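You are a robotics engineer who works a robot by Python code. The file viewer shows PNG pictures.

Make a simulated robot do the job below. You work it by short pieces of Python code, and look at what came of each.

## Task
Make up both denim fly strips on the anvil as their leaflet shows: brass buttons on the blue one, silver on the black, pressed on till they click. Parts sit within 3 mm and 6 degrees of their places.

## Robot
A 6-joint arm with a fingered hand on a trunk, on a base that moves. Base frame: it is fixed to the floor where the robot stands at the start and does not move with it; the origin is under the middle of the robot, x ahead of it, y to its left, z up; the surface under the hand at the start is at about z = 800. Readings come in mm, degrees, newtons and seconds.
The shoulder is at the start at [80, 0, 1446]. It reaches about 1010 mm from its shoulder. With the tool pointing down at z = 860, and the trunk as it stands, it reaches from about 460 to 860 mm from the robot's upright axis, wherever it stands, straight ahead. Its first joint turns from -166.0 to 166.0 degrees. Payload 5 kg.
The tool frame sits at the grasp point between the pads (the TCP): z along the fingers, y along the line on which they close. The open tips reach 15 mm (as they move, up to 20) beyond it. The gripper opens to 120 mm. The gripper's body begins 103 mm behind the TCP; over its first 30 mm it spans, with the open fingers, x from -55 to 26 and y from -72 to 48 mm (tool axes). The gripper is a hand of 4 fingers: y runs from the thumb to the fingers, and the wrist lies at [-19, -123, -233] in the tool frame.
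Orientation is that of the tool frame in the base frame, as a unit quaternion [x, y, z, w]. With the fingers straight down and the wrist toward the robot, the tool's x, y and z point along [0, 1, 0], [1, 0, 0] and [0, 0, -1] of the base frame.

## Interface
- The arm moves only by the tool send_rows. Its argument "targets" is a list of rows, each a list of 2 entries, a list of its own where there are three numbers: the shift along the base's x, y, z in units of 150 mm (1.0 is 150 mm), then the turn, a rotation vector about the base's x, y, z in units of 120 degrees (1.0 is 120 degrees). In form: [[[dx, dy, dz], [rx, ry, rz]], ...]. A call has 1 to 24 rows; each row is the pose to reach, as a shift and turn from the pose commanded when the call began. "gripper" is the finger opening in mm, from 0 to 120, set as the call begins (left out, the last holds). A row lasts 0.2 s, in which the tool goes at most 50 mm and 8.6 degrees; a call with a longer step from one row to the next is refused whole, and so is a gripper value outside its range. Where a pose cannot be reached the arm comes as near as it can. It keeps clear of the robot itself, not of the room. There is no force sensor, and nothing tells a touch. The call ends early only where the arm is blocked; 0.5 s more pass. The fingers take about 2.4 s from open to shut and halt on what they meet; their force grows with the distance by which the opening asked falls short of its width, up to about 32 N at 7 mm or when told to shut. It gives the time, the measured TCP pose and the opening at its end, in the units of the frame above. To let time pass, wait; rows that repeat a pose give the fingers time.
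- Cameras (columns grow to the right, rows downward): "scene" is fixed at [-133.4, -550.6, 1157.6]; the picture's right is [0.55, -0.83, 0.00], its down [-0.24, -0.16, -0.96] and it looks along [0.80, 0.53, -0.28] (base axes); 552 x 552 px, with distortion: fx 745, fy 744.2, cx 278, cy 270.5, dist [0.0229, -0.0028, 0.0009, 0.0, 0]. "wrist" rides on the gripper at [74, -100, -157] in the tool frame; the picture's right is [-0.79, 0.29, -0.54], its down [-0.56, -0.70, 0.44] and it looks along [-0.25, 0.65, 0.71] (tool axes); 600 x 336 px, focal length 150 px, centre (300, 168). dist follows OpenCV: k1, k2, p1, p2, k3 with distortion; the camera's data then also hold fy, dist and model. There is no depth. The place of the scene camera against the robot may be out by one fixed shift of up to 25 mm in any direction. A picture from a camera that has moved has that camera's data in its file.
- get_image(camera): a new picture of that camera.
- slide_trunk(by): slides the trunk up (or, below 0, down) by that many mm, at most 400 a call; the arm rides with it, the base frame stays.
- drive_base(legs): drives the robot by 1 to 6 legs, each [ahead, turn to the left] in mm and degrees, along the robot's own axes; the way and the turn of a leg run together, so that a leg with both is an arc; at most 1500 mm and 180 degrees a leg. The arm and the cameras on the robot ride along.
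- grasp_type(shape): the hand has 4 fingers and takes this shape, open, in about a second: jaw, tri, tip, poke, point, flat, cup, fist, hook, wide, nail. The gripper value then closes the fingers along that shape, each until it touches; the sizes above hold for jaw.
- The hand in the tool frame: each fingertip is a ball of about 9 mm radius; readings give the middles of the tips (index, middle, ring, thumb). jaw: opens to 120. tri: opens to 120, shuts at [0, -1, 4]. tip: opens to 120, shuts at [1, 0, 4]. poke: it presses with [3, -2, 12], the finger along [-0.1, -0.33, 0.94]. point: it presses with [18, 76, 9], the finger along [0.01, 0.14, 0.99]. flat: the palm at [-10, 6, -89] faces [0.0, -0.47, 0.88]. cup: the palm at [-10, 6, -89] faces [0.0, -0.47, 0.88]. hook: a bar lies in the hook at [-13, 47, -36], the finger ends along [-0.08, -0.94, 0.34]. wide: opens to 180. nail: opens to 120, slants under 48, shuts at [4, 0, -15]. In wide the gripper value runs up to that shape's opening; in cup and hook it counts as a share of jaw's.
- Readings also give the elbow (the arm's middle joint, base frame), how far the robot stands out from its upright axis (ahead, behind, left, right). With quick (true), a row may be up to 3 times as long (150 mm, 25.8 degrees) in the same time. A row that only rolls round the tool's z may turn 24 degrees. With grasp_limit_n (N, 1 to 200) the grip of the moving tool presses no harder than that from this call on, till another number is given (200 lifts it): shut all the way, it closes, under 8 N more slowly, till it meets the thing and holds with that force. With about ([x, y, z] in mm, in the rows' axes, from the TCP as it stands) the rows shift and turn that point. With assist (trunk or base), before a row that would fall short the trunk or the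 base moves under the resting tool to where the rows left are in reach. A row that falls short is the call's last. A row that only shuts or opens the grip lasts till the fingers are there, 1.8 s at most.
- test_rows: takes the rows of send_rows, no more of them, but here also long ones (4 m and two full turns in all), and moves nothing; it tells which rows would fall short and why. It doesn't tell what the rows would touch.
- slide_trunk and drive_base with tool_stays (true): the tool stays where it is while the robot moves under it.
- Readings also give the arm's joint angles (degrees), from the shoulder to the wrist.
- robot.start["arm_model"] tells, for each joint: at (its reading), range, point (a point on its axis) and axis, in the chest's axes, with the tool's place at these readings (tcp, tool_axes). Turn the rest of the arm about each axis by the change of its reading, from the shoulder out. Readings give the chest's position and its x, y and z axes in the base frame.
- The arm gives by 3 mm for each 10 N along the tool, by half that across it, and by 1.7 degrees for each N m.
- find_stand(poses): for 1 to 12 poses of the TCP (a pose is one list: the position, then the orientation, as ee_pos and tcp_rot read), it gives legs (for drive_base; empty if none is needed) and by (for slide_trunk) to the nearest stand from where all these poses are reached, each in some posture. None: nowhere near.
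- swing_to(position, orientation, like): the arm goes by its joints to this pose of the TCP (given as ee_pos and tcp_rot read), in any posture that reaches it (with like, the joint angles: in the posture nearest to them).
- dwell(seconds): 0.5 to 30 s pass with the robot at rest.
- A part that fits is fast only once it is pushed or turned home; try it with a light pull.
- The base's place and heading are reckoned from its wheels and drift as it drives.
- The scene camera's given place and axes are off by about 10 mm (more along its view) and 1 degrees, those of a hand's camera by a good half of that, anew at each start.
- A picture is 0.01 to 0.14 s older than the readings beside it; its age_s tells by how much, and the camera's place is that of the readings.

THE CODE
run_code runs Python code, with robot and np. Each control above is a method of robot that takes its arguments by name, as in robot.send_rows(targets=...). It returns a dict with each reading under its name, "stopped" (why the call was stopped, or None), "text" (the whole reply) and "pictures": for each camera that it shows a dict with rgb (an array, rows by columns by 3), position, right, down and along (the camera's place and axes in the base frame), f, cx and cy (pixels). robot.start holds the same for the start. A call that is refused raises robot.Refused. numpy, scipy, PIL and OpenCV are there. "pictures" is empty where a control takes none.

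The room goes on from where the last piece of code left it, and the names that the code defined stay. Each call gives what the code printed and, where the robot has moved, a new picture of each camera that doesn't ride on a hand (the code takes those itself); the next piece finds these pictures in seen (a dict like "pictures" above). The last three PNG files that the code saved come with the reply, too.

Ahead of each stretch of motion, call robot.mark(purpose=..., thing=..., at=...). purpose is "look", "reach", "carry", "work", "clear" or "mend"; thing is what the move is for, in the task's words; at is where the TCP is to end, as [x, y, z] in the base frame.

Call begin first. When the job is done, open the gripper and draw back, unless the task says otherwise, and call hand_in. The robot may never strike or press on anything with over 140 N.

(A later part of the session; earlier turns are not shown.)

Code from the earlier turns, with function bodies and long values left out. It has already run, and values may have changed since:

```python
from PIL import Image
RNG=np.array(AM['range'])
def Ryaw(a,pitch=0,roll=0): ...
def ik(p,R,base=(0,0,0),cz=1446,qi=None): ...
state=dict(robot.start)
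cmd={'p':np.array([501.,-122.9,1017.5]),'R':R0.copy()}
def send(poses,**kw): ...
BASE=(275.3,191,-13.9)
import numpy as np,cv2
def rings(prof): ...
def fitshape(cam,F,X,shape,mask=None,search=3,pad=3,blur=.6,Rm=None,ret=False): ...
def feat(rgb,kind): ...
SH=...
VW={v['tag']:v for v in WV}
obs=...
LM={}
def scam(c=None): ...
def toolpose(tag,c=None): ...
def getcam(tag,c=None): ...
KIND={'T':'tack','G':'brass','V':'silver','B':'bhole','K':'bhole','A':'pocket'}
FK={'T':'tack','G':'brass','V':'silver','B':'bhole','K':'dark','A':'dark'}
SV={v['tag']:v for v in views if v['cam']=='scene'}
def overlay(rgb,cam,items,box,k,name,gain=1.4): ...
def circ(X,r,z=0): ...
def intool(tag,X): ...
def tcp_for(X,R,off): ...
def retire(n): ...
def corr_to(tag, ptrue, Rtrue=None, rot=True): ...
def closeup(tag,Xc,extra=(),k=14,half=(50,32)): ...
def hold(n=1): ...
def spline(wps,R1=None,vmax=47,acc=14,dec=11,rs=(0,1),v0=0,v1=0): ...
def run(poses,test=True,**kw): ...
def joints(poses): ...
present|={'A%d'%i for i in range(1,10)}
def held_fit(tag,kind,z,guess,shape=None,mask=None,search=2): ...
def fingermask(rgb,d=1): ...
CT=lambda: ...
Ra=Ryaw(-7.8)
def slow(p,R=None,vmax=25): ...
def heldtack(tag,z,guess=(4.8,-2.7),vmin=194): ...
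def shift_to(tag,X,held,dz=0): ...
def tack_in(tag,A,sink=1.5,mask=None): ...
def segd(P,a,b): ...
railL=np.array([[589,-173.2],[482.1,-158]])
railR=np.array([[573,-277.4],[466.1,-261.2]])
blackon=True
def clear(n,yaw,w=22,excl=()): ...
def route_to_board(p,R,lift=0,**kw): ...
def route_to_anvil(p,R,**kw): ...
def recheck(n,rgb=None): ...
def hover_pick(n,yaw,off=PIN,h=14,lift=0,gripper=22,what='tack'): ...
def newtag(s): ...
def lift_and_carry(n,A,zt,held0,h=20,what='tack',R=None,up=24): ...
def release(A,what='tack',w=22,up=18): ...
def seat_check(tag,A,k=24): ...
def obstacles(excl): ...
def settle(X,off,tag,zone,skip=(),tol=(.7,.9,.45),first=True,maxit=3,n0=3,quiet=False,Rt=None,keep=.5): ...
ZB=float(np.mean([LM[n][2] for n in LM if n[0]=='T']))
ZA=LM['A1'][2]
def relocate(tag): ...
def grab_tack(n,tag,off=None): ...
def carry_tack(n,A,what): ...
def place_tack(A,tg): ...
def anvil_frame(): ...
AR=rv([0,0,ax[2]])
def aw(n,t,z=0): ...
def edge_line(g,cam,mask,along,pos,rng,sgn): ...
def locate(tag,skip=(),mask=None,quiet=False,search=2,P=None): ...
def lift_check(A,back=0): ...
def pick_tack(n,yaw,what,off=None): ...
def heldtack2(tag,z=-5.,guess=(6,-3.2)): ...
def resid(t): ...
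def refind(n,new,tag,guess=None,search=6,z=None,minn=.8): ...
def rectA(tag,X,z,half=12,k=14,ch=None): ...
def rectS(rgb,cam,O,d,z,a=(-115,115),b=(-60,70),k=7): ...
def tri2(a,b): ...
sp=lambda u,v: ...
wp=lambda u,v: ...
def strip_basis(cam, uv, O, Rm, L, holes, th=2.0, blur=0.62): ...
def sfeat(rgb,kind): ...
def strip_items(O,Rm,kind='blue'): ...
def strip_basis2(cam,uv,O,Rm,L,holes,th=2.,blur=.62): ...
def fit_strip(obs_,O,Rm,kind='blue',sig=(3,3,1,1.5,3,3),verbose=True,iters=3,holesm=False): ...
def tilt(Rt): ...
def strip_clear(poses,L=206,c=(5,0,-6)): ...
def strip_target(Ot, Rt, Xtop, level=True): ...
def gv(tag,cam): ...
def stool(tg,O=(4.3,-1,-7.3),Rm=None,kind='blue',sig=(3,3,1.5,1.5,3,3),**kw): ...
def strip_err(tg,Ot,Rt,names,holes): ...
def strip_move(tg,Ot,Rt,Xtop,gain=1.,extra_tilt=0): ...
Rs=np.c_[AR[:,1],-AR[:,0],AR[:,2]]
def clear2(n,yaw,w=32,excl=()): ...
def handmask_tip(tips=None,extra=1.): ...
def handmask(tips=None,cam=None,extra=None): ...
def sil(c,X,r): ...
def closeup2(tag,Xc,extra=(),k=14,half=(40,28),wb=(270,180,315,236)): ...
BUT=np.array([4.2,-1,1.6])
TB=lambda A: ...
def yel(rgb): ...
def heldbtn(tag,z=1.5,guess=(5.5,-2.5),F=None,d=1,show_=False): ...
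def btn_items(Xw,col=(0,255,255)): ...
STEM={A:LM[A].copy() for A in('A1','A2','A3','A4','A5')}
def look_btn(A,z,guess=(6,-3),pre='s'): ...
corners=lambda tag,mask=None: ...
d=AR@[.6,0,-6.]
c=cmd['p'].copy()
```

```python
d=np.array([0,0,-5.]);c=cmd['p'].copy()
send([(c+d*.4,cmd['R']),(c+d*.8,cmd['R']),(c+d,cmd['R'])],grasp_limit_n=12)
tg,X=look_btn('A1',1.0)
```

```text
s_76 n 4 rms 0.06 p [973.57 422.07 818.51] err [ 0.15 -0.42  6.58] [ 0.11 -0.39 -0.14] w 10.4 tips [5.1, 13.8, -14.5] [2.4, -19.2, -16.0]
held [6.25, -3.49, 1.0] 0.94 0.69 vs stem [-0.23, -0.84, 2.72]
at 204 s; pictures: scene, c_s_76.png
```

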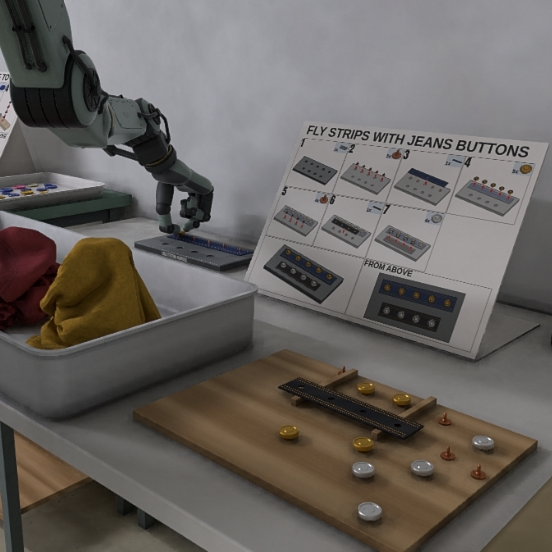

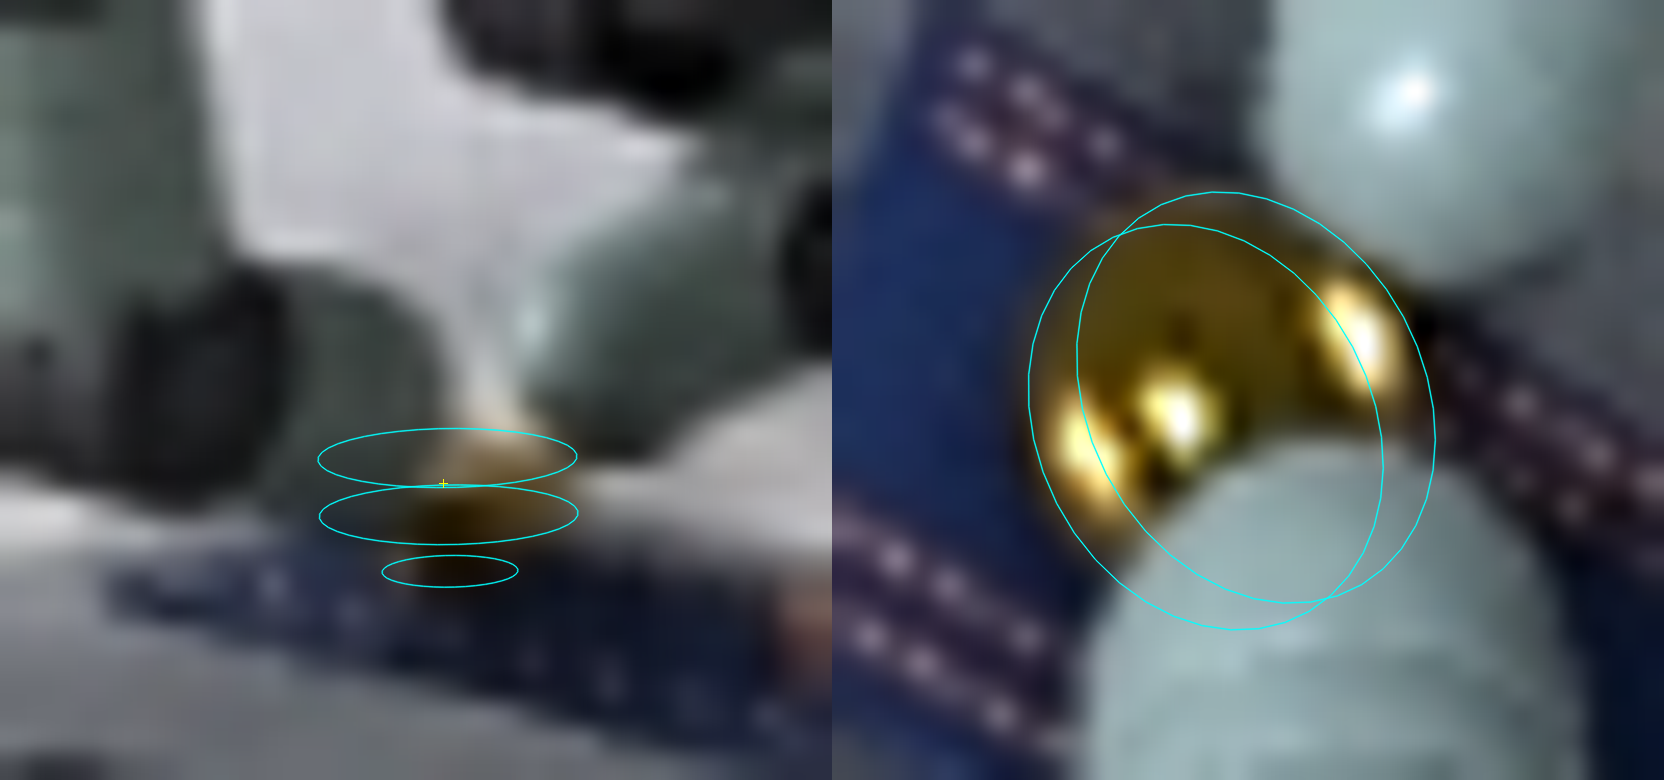

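```python
d=np.array([0,0,-4.]);c=cmd['p'].copy()
send([(c+d*.5,cmd['R']),(c+d,cmd['R'])],grasp_limit_n=16)
tg,X=look_btn('A1',1.0)
```

```text
s_77 n 4 rms 0.05 p [973.86 421.73 817.69] err [ 0.44 -0.76  9.77] [ 0.23 -0.49 -0.16] w 11.0 tips [6.2, 13.0, -15.5] [2.4, -19.2, -16.0]
held [6.34, -3.02, 1.0] 0.94 0.71 vs stem [0.56, -1.05, 1.92]
at 205 s; pictures: scene, c_s_77.png
```

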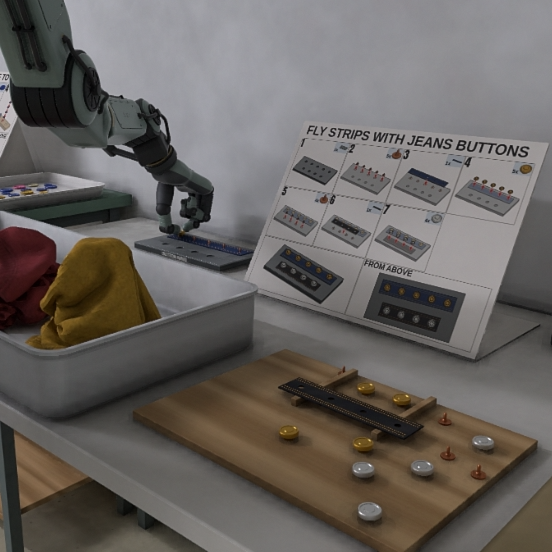

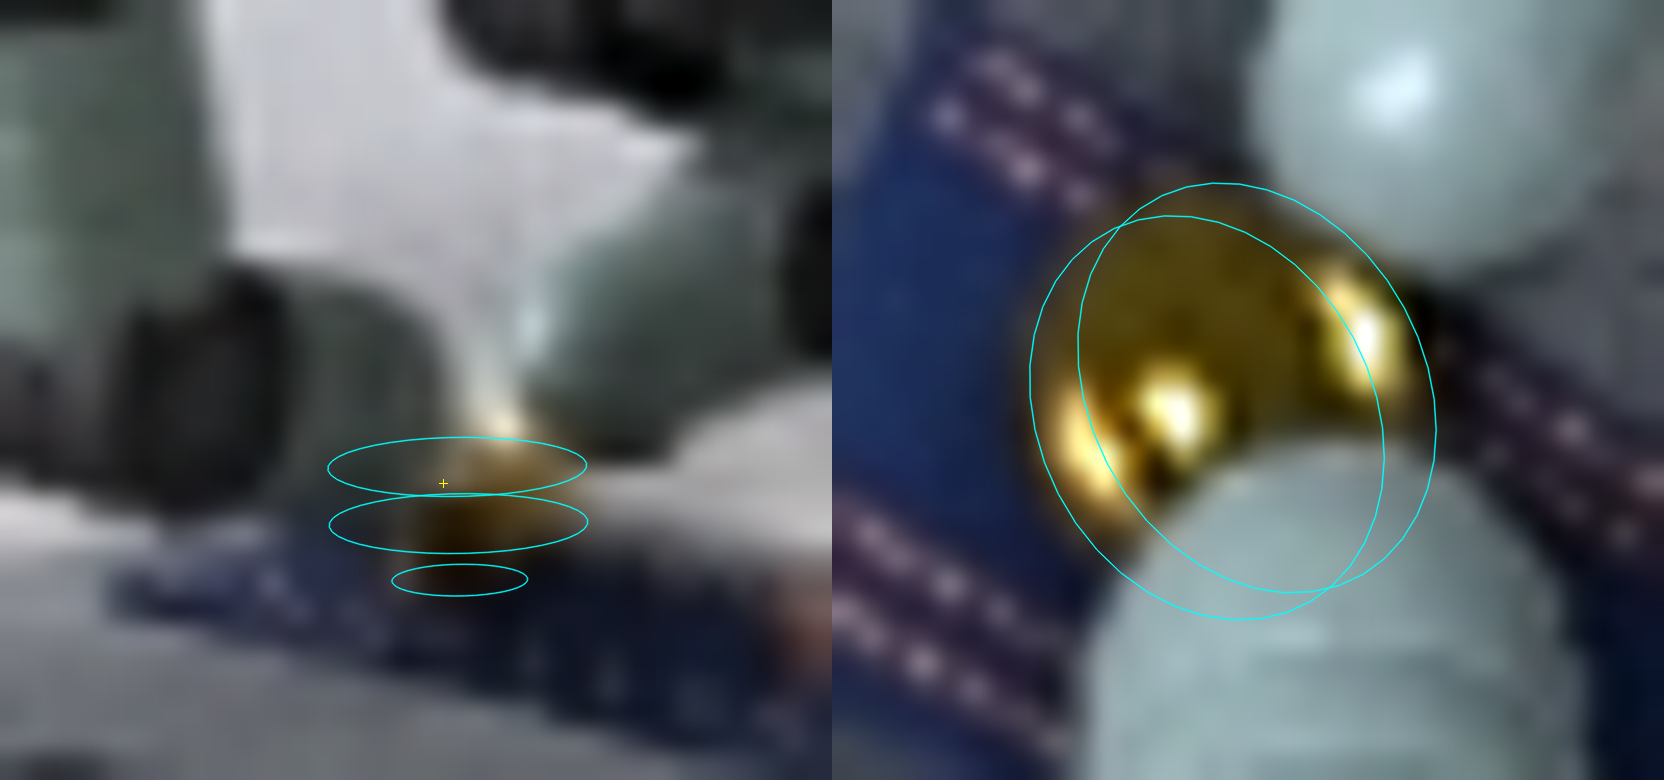

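```python
c=cmd['p'].copy();d=np.array([0,0,820.6-c[2]])
send([(c+d*.55,cmd['R']),(c+d*.85,cmd['R']),(c+d,cmd['R'])],grasp_limit_n=5)
tg,X=look_btn('A1',1.5)
u,v=scam().proj(LM['A3']).astype(int)
ims=[overlay(SV[t]['rgb'],scam(),strip_items(aw(0,0,2),Rs)[:1],(u-50,v-24,u+50,v+16),16,None,1.8) for t in('s_77',tg)]
Image.fromarray(np.vstack(ims)).save('a.png')
ims=[overlay(VW[t]['rgb'],getcam(t),strip_items(aw(0,0,2),Rs)[:1],(260,170,330,240),12,None,1.8) for t in('s_77',tg)]
Image.fromarray(np.hstack(ims)).save('b.png')
```

```text
s_78 n 4 rms 0.08 p [972.66 422.97 820.05] err [-0.76  0.47 -0.55] [-0.04 -0.14 -0.15] w 8.8 tips [4.5, 13.0, -13.7] [3.1, -17.9, -16.2]
held [6.04, -3.15, 1.5] 0.93 0.68 vs stem [-0.91, -0.31, 3.76]
at 206 s; pictures: scene, c_s_78.png, a.png, b.png
```

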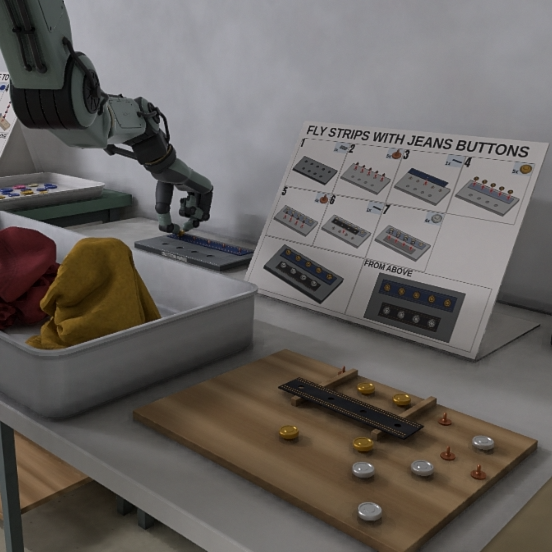

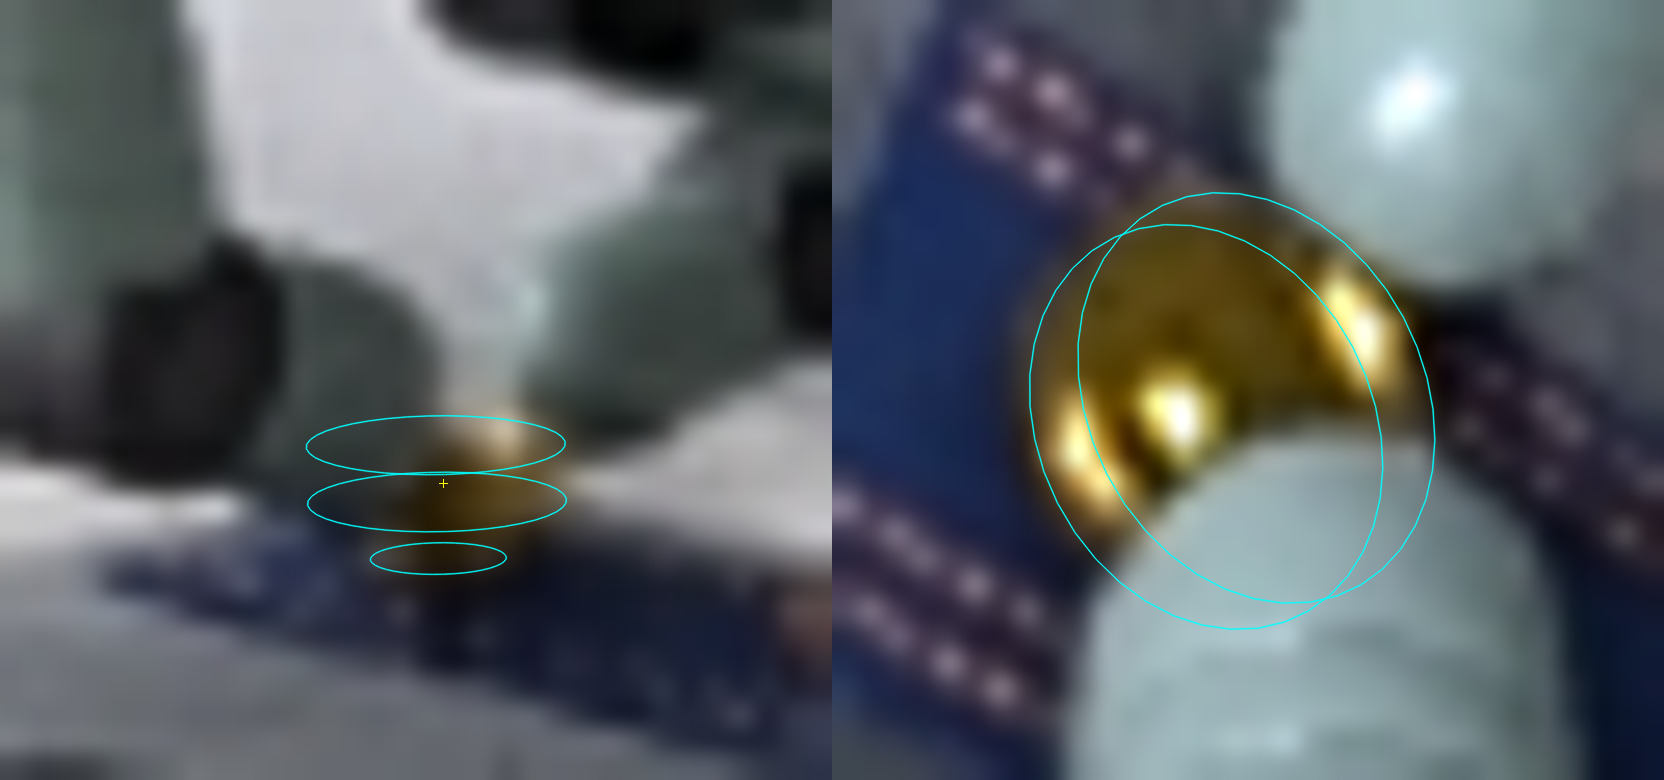

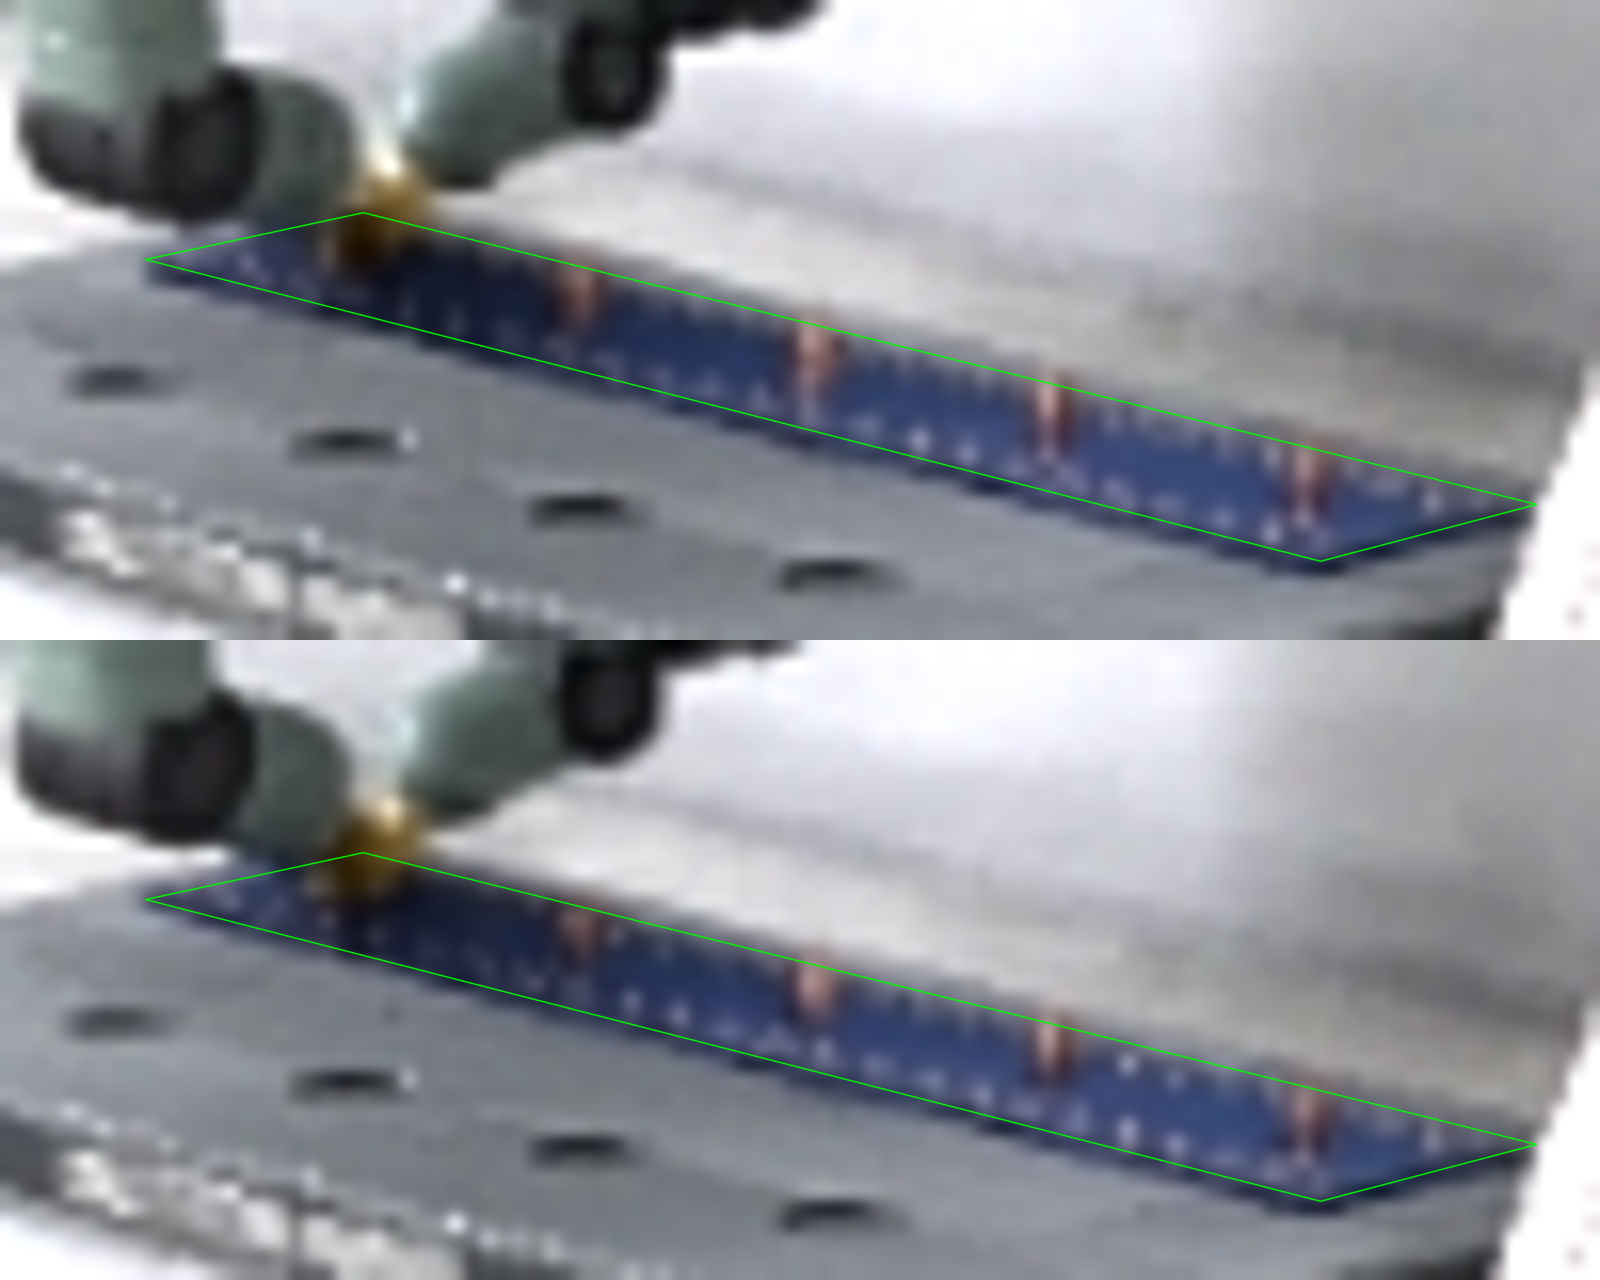

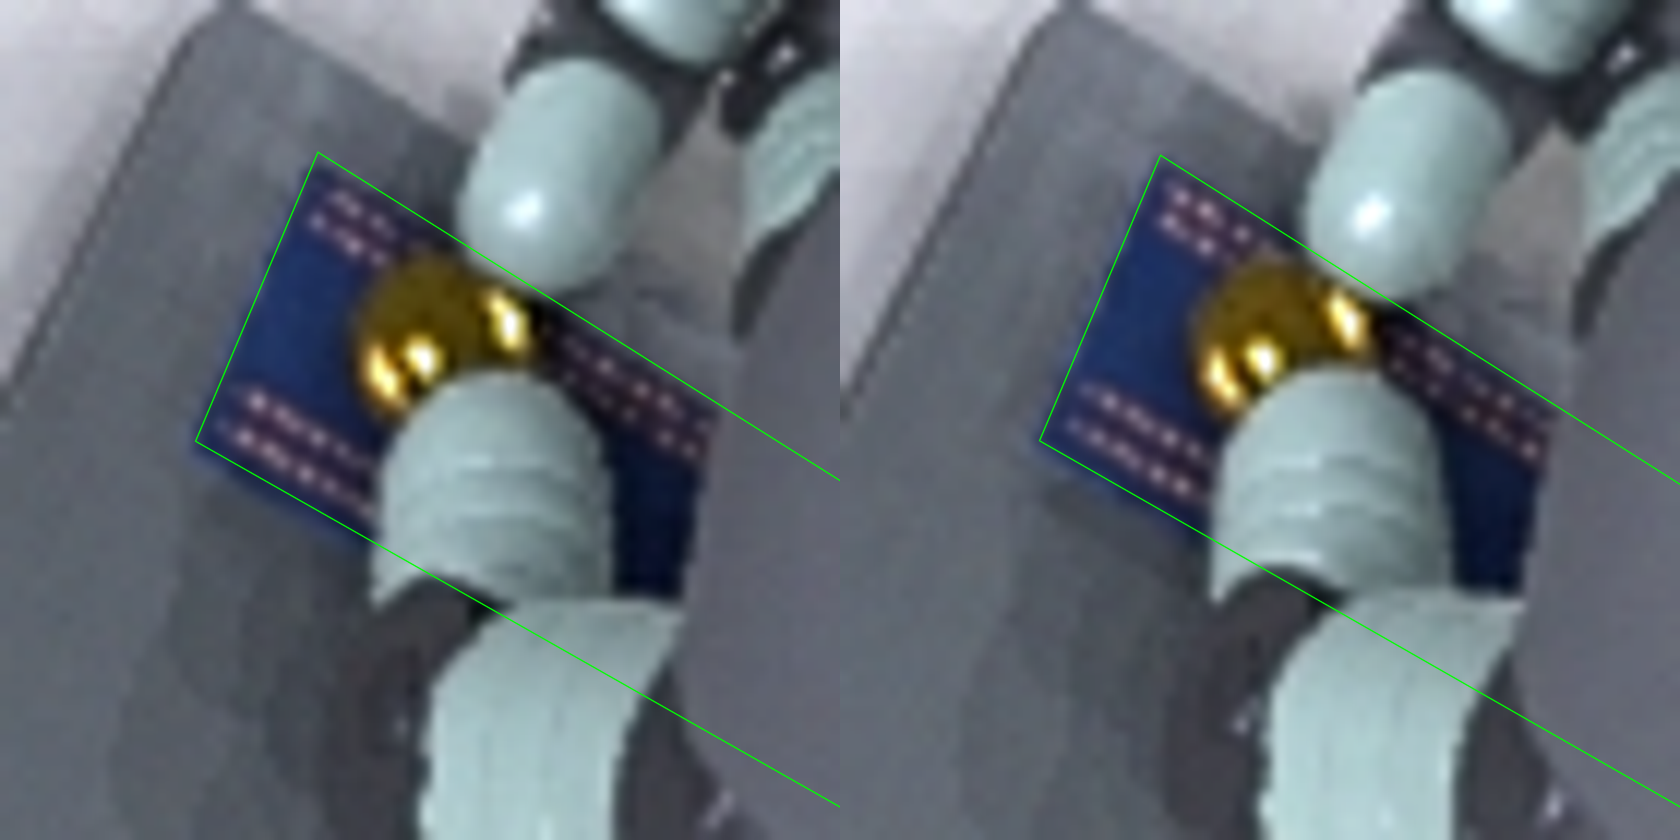

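```python
from scipy.ndimage import map_coordinates
def savg(n=5):
    a=np.mean([robot.get_image(camera='scene')['pictures']['scene']['rgb'].astype(float) for i in range(n)],0);return a
def edge_prof(rgb,n0=-18.,L=100,step=2.):
    # height (mm, against the model) of the strip's near lower edge along its length
    g=rgb.astype(float)[...,:2].mean(2);c=scam();out=[]
    for t in np.arange(-L,L+.1,step):
        z=np.linspace(-5,5,41);uv=c.proj(aw(n0,t,z));f=map_coordinates(g,[uv[:,1],uv[:,0]],order=1)
        hi=f[:6].mean();lo=f[24:34].min();th=(hi+lo)/2
        k=np.nonzero(f<th)[0]
        if hi-lo<12 or not len(k) or k[0]==0: out.append((t,np.nan));continue
        k=k[0];out.append((t,z[k-1]+(f[k-1]-th)/(f[k-1]-f[k])*(z[1]-z[0])))
    return np.array(out)
def edge_fit(rgb,n0=-18.,L=100,skip=None):
    e=edge_prof(rgb,n0,L);ok=np.isfinite(e[:,1])
    if skip is not None: ok&=~((e[:,0]>skip[0])&(e[:,0]<skip[1]))
    e=e[ok];A=np.c_[np.ones(len(e)),e[:,0]];w=np.ones(len(e))
    for i in range(6): c=np.linalg.lstsq(A*w[:,None],e[:,1]*w,rcond=None)[0];w=1/np.sqrt(1+((e[:,1]-A@c)/.6)**2)
    return np.round([c[0]+c[1]*L,c[0],c[0]-c[1]*L],2)
for t in('u_62','h_72','s_73','s_74','s_75','s_76','s_77','s_78'): print(t,edge_fit(SV[t]['rgb']).tolist())
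```

```text
u_62 [1.07, 0.26, -0.55]
h_72 [1.33, 0.23, -0.88]
s_73 [1.32, 0.21, -0.89]
s_74 [-0.43, -0.63, -0.82]
s_75 [-0.46, -0.66, -0.86]
s_76 [-0.45, -0.64, -0.83]
s_77 [-0.32, -0.56, -0.8]
s_78 [0.62, -0.1, -0.81]
at 206 s; pictures: none, as the robot has not moved
```

```python
robot.mark(purpose='clear',thing='brass button',at=(cmd['p']+[0,0,18]).tolist())
send([(cmd['p']+[0,0,-1.5],cmd['R'])],gripper=25)
tg,X=look_btn('A1',2.,pre='o');print(edge_fit(SV[tg]['rgb']))
for n in('G2','G3','G4','G5'): recheck(n)
def clear3(n,yaw,w=25,excl=(),zn=6.5):
    # nail pinch with the nails zn over the board: finger undersides against things that stand higher
    R=Ryaw(yaw)[:2,:2];out=[]
    P=[];r=[];hh=[];nm=[]
    for k in present:
        if k[0] in 'TGV' and k not in (n,*excl): P.append(LM[k][:2]);r.append(2 if k[0]=='T' else 10);hh.append(11 if k[0]=='T' else 9.7);nm.append(k)
    for ra,k in((railL,'railL'),(railR,'railR')):
        for t in np.linspace(0,1,40): P.append(ra[0]+(ra[1]-ra[0])*t);r.append(3.5);hh.append(9.4);nm.append(k)
    if blackon:
        a=(LM['K4']-LM['K1'])[:2];a/=np.linalg.norm(a);b=np.array([-a[1],a[0]]);m=(LM['K4']+LM['K1'])[:2]/2
        for s in np.linspace(-81,81,55):
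            for t in np.linspace(-17,17,8): P.append(m+a*s+b*t);r.append(1);hh.append(11.4);nm.append('black')
    Q=(np.array(P)-LM[n][:2])@R+[4,-1];r=np.array(r);hh=np.array(hh);h=w/2+10
    res=[]
    for (a,b,rad,z0) in (((3,-h),(-1,-h-12),10,0),((-1,-h-12),(-4,-h-26),13,2.5),((4,h),(4,h+7),8,0),((4,h+7),(4,h+20),9.5,4.5)):
        d=segd(Q,a,b)-r-rad;dz=zn+z0-hh;c=np.where(dz>0,np.hypot(np.maximum(d,0),dz),d);i=c.argmin();res.append((round(float(c[i]),1),nm[i]))
    return min(res)
for n in('G2','G3','G4','G5'):
    print(n,[(y,*clear3(n,y)) for y in(-75,-60,-45,-30,-15,0,15,30,45,60)])
```

```text
o_79 n 4 rms 0.04 p [972.67 422.96 819.09] err [-0.75  0.47 -0.01] [-0.04 -0.16 -0.12] w 10.6 tips [5.3, 14.1, -14.0] [2.9, -19.2, -16.0]
held [5.04, -2.37, 2.0] 0.93 0.78 vs stem [-0.13, -1.3, 2.3]
[-0.3 -0.4 -0.5]
G2 scene offset px [0.15, 0.26]
G3 scene offset px [0.23, 0.14]
G4 scene offset px [-0.04, 0.18]
G5 scene offset px [0.17, -0.04]
G2 [(-75, 11.0, 'G3'), (-60, 13.7, 'G3'), (-45, 17.5, 'black'), (-30, 12.1, 'black'), (-15, 9.4, 'black'), (0, 9.7, 'black'), (15, 12.9, 'black'), (30, 13.5, 'railL'), (45, 18.4, 'railL'), (60, 22.9, 'G3')]
G3 [(-75, 4.0, 'G2'), (-60, -1.4, 'black'), (-45, -9.3, 'black'), (-30, -10.3, 'black'), (-15, -10.4, 'black'), (0, -10.9, 'railR'), (15, -20.4, 'V1'), (30, -13.8, 'V1'), (45, -4.9, 'black'), (60, -2.1, 'V2')]
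G4 [(-75, -16.0, 'railL'), (-60, -12.3, 'railL'), (-45, -13.3, 'black'), (-30, -13.7, 'black'), (-15, -13.4, 'black'), (0, -13.8, 'black'), (15, -13.7, 'black'), (30, -8.2, 'black'), (45, 0.2, 'G5'), (60, -10.7, 'G5')]
G5 [(-75, -10.9, 'railR'), (-60, -10.7, 'railR'), (-45, -13.6, 'black'), (-30, -13.5, 'black'), (-15, -12.8, 'black'), (0, -13.5, 'black'), (15, -16.4, 'railR'), (30, -15.6, 'railR'), (45, -12.4, 'railR'), (60, -13.2, 'railR')]
at 207 s; pictures: scene, c_o_79.png
```

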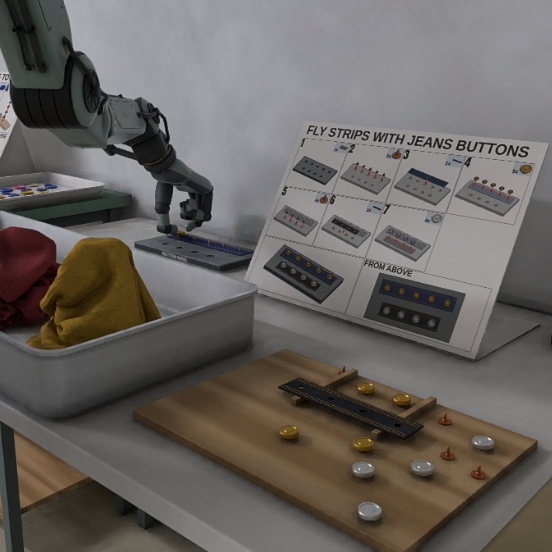

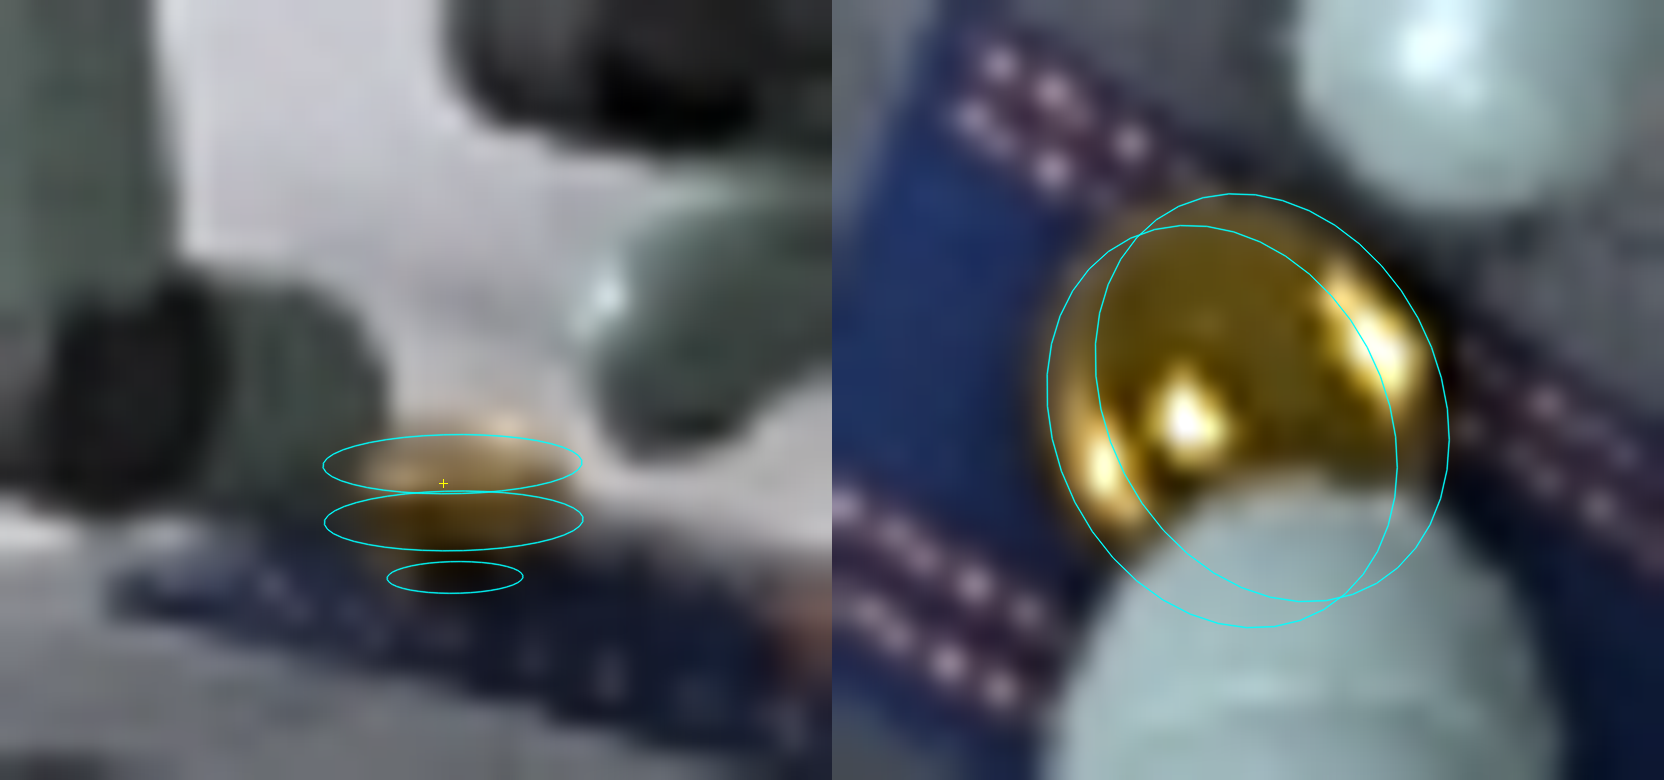

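```python
def cyl(c0,ax_,r,hl):
    ax_=np.array(ax_,float);ax_/=np.linalg.norm(ax_);a=np.cross(ax_,[0,0,1.]);a/=np.linalg.norm(a);b=np.cross(ax_,a);t=np.linspace(0,2*np.pi,36)
    return [np.array(c0)+ax_*s*hl+r*(np.outer(np.cos(t),a)+np.outer(np.sin(t),b)) for s in(-1,1)]
def showk(dk,ax_,r,hl,tags=('g_47','l_51','g_70','h_72','h_57')):
    ims=[]
    for t in tags:
        p,R=toolpose(t);tips=np.array(VW[t]['st']['fingertips']);K=tips[3]+dk
        it=[(p+C@R.T,col) for C,col in zip(cyl(K,ax_,r,hl),((255,0,0),(0,255,0)))]+[(p+R@tips[3],(255,255,0))]
        u,v=scam().proj(p+R@(tips[3]+dk/2)).astype(int);near=p[0]<700;hw=30 if near else 15
        ims.append(overlay(gv(t,'scene')['rgb'],scam(),it,(u-hw,v-hw,u+hw,v+hw),10 if near else 20,None,2.0 if near else 1.5))
    t='h_72';tips=np.array(VW[t]['st']['fingertips']);K=tips[3]+dk
    ims.append(overlay(VW[t]['rgb'],CT(),[(C,col) for C,col in zip(cyl(K,ax_,r,hl),((255,0,0),(0,255,0)))]+[(tips[3],(255,255,0))],(275,195,335,255),10,None,2.2))
    Image.fromarray(np.vstack([np.hstack(ims[:3]),np.hstack(ims[3:])])).save('a.png')
showk(np.array([-4,-26,-3.]),[1,-.15,0],9,12)
```

```text
at 207 s; pictures: a.png
```

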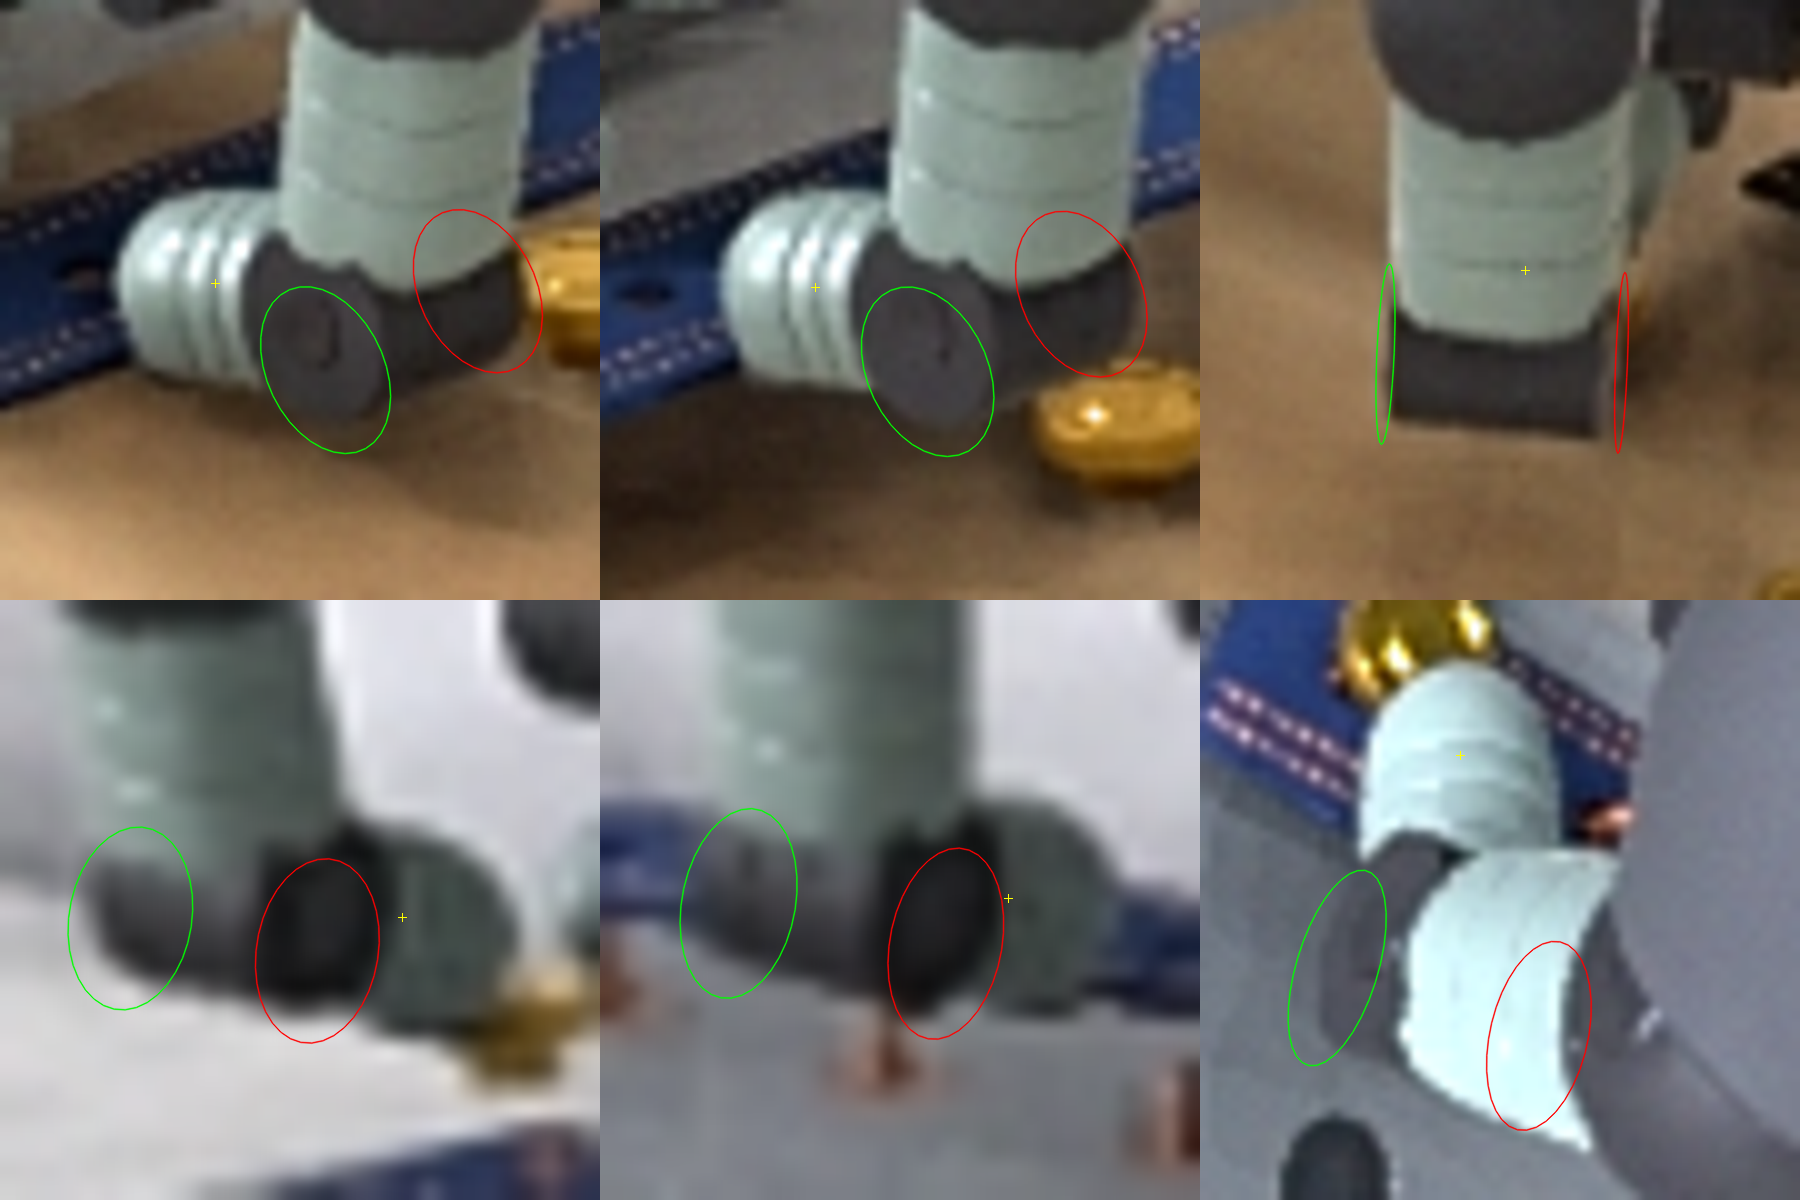

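```python
def obst3(excl=()):
    P=[];nm=[]
    for k in present:
        if k in excl or k[0] not in 'TGV' or LM[k][0]>700: continue
        if k[0]=='T': Q=np.vstack([rings([(6.5,1.5),(1.5,6),(1.2,11)])])
        else: Q=np.vstack([rings([(10,4.5),(10,9.2),(8,9.8),(4,9.5)])])
        P.append(Q+LM[k]);nm+=[k]*len(Q)
    for ra,k in((railL,'railL'),(railR,'railR')):
        a=np.array(ra[1])-ra[0];a=a/np.linalg.norm(a);b=np.array([-a[1],a[0]])
        Q=np.array([[*(ra[0]+(ra[1]-ra[0])*t+b*s),ZB+z] for t in np.linspace(0,1,60) for s in(-3.5,0,3.5) for z in(1,5,9.4)]);P.append(Q);nm+=[k]*len(Q)
    if blackon:
        a=(LM['K4']-LM['K1'])[:2];a/=np.linalg.norm(a);b=np.array([-a[1],a[0]]);m=(LM['K4']+LM['K1'])[:2]/2
        Q=np.array([[*(m+a*s+b*t),ZB+11.4] for s in np.linspace(-82,82,83) for t in np.linspace(-18,18,13)]);P.append(Q);nm+=['black']*len(Q)
    return np.vstack(P),nm
def seg3(P,a,b,ra,rb):
    t=np.clip((P-a)@(b-a)/((b-a)@(b-a)),0,1);return np.linalg.norm(P-a-np.outer(t,b-a),axis=1)-(ra+(rb-ra)*t)
def clear4(X,R,off,w,excl=(),P_=None):
    P,nm=P_ or obst3(excl);Q=(P-tcp_for(X,R,off))@R;best=(99,)
    for ww in(w,12):
        I=np.array([4,9.5+ww*.5,-14.3]);T=np.array([3,-12.5-ww*.44,-16.3])
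        for lab,a,b,ra,rb in(('thumb',T,T+[-3.5,-26,-5],10.3,11),('tnail',T+[-3,4,9.5],T+[3,4,9.5],3,3),('index',I,I+[0,18,-5],9,9.5),('inail',I+[-3,-3,7],I+[3,-3,7],3,3),('imid',I+[0,18,-5],I+[0,38,-30],9.5,10),('mid',np.array([-14,10,-36.]),np.array([-14,45,-36.]),10,10),('ring',np.array([-36,10,-40.]),np.array([-36,45,-40.]),10,10)):
            d=seg3(Q,a,b,ra,rb);i=d.argmin();best=min(best,(round(float(d[i]),1),lab,nm[i]))
    return best
print('pitch sign: thumb dz',(Ryaw(0,4)@[0,-45,0])[2])
for n in('G3','G4','G5'):
    P_=obst3({n,'G2'}|({'G3'} if n!='G3' else set())|({'G4'} if n=='G5' else set()))
    for pt in(0,4):
        print(n,pt,[(y,*clear4(LM[n],Ryaw(y,pt),BUT,23,P_=P_)) for y in(-60,-30,-15,0,15,30,45,60)])
for n,y in(('G3',45),('G3',55),('G3',-60),('G4',45),('G4',-8),('G5',-8)):
    R=Ryaw(y);q,e,_=ik(tcp_for(LM[n],R,BUT),R,BASE,1468,[75,-3,0,101,37,-110,-100]);print(n,y,q.round(0),round(e,1))
print(RNG)
```

```text
pitch sign: thumb dz 3.1390413184856385
G3 0 [(-60, 2.2, 'index', 'black'), (-30, -2.4, 'index', 'black'), (-15, -2.8, 'index', 'black'), (0, -2.8, 'index', 'black'), (15, -2.3, 'index', 'black'), (30, -1.0, 'index', 'black'), (45, 1.8, 'imid', 'black'), (60, 8.1, 'thumb', 'V2')]
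G3 4 [(-60, 0.4, 'index', 'black'), (-30, -4.7, 'index', 'black'), (-15, -5.1, 'index', 'black'), (0, -5.0, 'index', 'black'), (15, -4.7, 'index', 'black'), (30, -3.7, 'index', 'black'), (45, -0.9, 'imid', 'black'), (60, 6.9, 'imid', 'black')]
G4 0 [(-60, 0.8, 'thumb', 'black'), (-30, -1.3, 'thumb', 'black'), (-15, -1.6, 'thumb', 'black'), (0, -1.4, 'thumb', 'black'), (15, -0.8, 'thumb', 'black'), (30, 0.7, 'thumb', 'black'), (45, 1.7, 'index', 'railL'), (60, 0.5, 'index', 'railL')]
G4 4 [(-60, 4.3, 'thumb', 'black'), (-30, 1.4, 'thumb', 'black'), (-15, 1.1, 'thumb', 'black'), (0, 1.4, 'thumb', 'black'), (15, 2.2, 'thumb', 'black'), (30, 2.3, 'imid', 'railL'), (45, -1.1, 'index', 'railL'), (60, -2.1, 'index', 'railL')]
G5 0 [(-60, -1.8, 'index', 'railR'), (-30, -0.7, 'thumb', 'black'), (-15, -0.9, 'thumb', 'black'), (0, -0.7, 'thumb', 'black'), (15, -0.0, 'thumb', 'black'), (30, -0.7, 'thumb', 'railR'), (45, -1.5, 'thumb', 'railR'), (60, -1.8, 'thumb', 'railR')]
G5 4 [(-60, -3.7, 'index', 'railR'), (-30, 2.2, 'index', 'railR'), (-15, 1.9, 'thumb', 'black'), (0, 2.2, 'thumb', 'black'), (15, 3.2, 'thumb', 'black'), (30, 1.3, 'thumb', 'railR'), (45, 0.2, 'thumb', 'railR'), (60, -0.3, 'thumb', 'railR')]
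G3 45 [  74.   24.    0.   61.   28. -110. -129.] 0.0
G3 55 [  72.   26.    0.   58.   24. -112. -137.] 0.0
G3 -60 [ 75.  -6.   0. 100.  19. -62. -33.] 0.0
G4 45 [  61.   17.    0.   71.   33. -106. -115.] 0.0
G4 -8 [ 65.   2.   0.  92.  35. -81. -72.] 0.0
G5 -8 [ 66.   8.   0.  85.  35. -81. -74.] 0.0
[[-164.  164.]
 [ -66.  124.]
 [   0.    0.]
 [   2.  147.]
 [-164.  164.]
 [-115.  115.]
 [-172.  172.]]
at 207 s; pictures: none, as the robot has not moved
```

```python
BUT=np.array([4.5,-1.3,1.9]);BTN={'A1':STEM['A1']+AR@[-.3,-.9,2.]}
def pick_btn(n,yaw,what,pitch=0,w=25,lift=16,off=None,dz=0):
    off=BUT if off is None else off
    assert recheck(n) is not None
    R=Ryaw(yaw,pitch);X=LM[n].copy()
    # the nails meet the cap 7 mm over the board: aim that point
    off=off+[0,0,-7]-R.T@[0,0,7];t=tcp_for(X,R,off)
    robot.mark(purpose='reach',thing=what,at=t.tolist())
    ps_=route_to_board(t+[0,0,13],R,lift);print(len(ps_),'rows')
    run(ps_,gripper=w,grasp_limit_n=200);tg=newtag(n+'h');locate(tg);print(n,'in tool',intool(tg,X),list(obs[tg]))
    c=getcam(tg);r=fitshape(c,feat(VW[tg]['rgb'],FK[n[0]]),X,SH[KIND[n[0]]],handmask(),search=2);print('seen at',(c.onz(r[0],X[2])-X).round(1),np.round(r[1:],2))
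    return tg,off
def grab_btn(n,tg,off,A,what):
    tg=settle(LM[n],off,tg,'board',tol=(1.3,2.2,.6),skip=[n])
    send(hold(2),gripper=0,grasp_limit_n=4)
    tg=newtag('g');locate(tg,skip=[n]);hb=intool(tg,LM[n]);print('button in tool',hb.round(2).tolist());Rg=toolpose(tg)[1]
    closeup2(tg,LM[n],[(circ(LM[n]+[0,0,9],10),(0,255,255))],wb=(275,170,320,0))
    assert 8<state['width']<14.5
    robot.mark(purpose='carry',thing=what,at=tcp_for(STEM[A]+[0,0,2],Ra,hb).tolist())
    c=cmd['p'].copy();send([(c+[0,0,z],cmd['R']) for z in(5,13,21)]);retire(n)
    tg=newtag('l');locate(tg);p,R=toolpose(tg);Xh=p+R@hb
    closeup2(tg,Xh,[(circ(Xh+[0,0,9],10),(0,255,255))],wb=(275,170,320,0))
    return hb,tg
tg,off=pick_btn('G2',-5,'brass button')
HB,tg=grab_btn('G2',tg,off,'A2','brass button')
```

```text
G2 scene offset px [0.15, 0.2]
23 rows
G2h_80 n 3 rms 0.09 p [ 419.34 -194.12  824.73] err [-1.55  0.29  0.04] [-0.19 -0.38 -0.24] w 24.9 tips [3.4, 22.3, -14.3] [3.0, -22.7, -16.8]
G2 in tool [ 4.4  0.1 14.9] ['G4', 'V4', 'T9']
seen at [-0.3 -0.6  0. ] [0.9 0.7]
s_81 n 3 rms 0.14 p [ 420.28 -193.87  810.59] err [-1.15  0.53 -0.6 ] [-0.13 -0.28 -0.21] w 24.9 tips [3.4, 22.3, -14.3] [3.0, -22.7, -16.8]
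   off by [-0.49, 0.63, -1.11]
s_82 n 3 rms 0.11 p [ 421.06 -195.11  812.53] err [-0.86 -0.25  0.4 ] [-0.2  -0.23 -0.25] w 24.9 tips [3.4, 22.3, -14.3] [3.0, -22.7, -16.8]
   off by [0.68, -0.27, 0.82]
s_83 n 2 rms 0.01 p [ 421.04 -193.71  811.27] err [-0.71  0.55 -0.16] [-0.19 -0.21 -0.19] w 24.9 tips [3.4, 22.3, -14.3] [3.0, -22.7, -16.8]
   off by [-0.71, -0.11, -0.43]
g_84 n 2 rms 0.01 p [ 421.05 -193.68  811.56] err [-0.69  0.58  0.13] [-0.19 -0.21 -0.18] w 11.7 tips [5.9, 13.6, -14.3] [3.1, -18.7, -17.1]
button in tool [3.76, -1.42, 1.75]
l_85 n 3 rms 0.04 p [ 421.62 -194.13  833.14] err [-0.12  0.13  0.71] [-0.27 -0.24 -0.23] w 11.5 tips [5.9, 13.6, -14.3] [3.1, -18.7, -17.1]
at 216 s; pictures: scene, c_g_84.png, c_l_85.png
```

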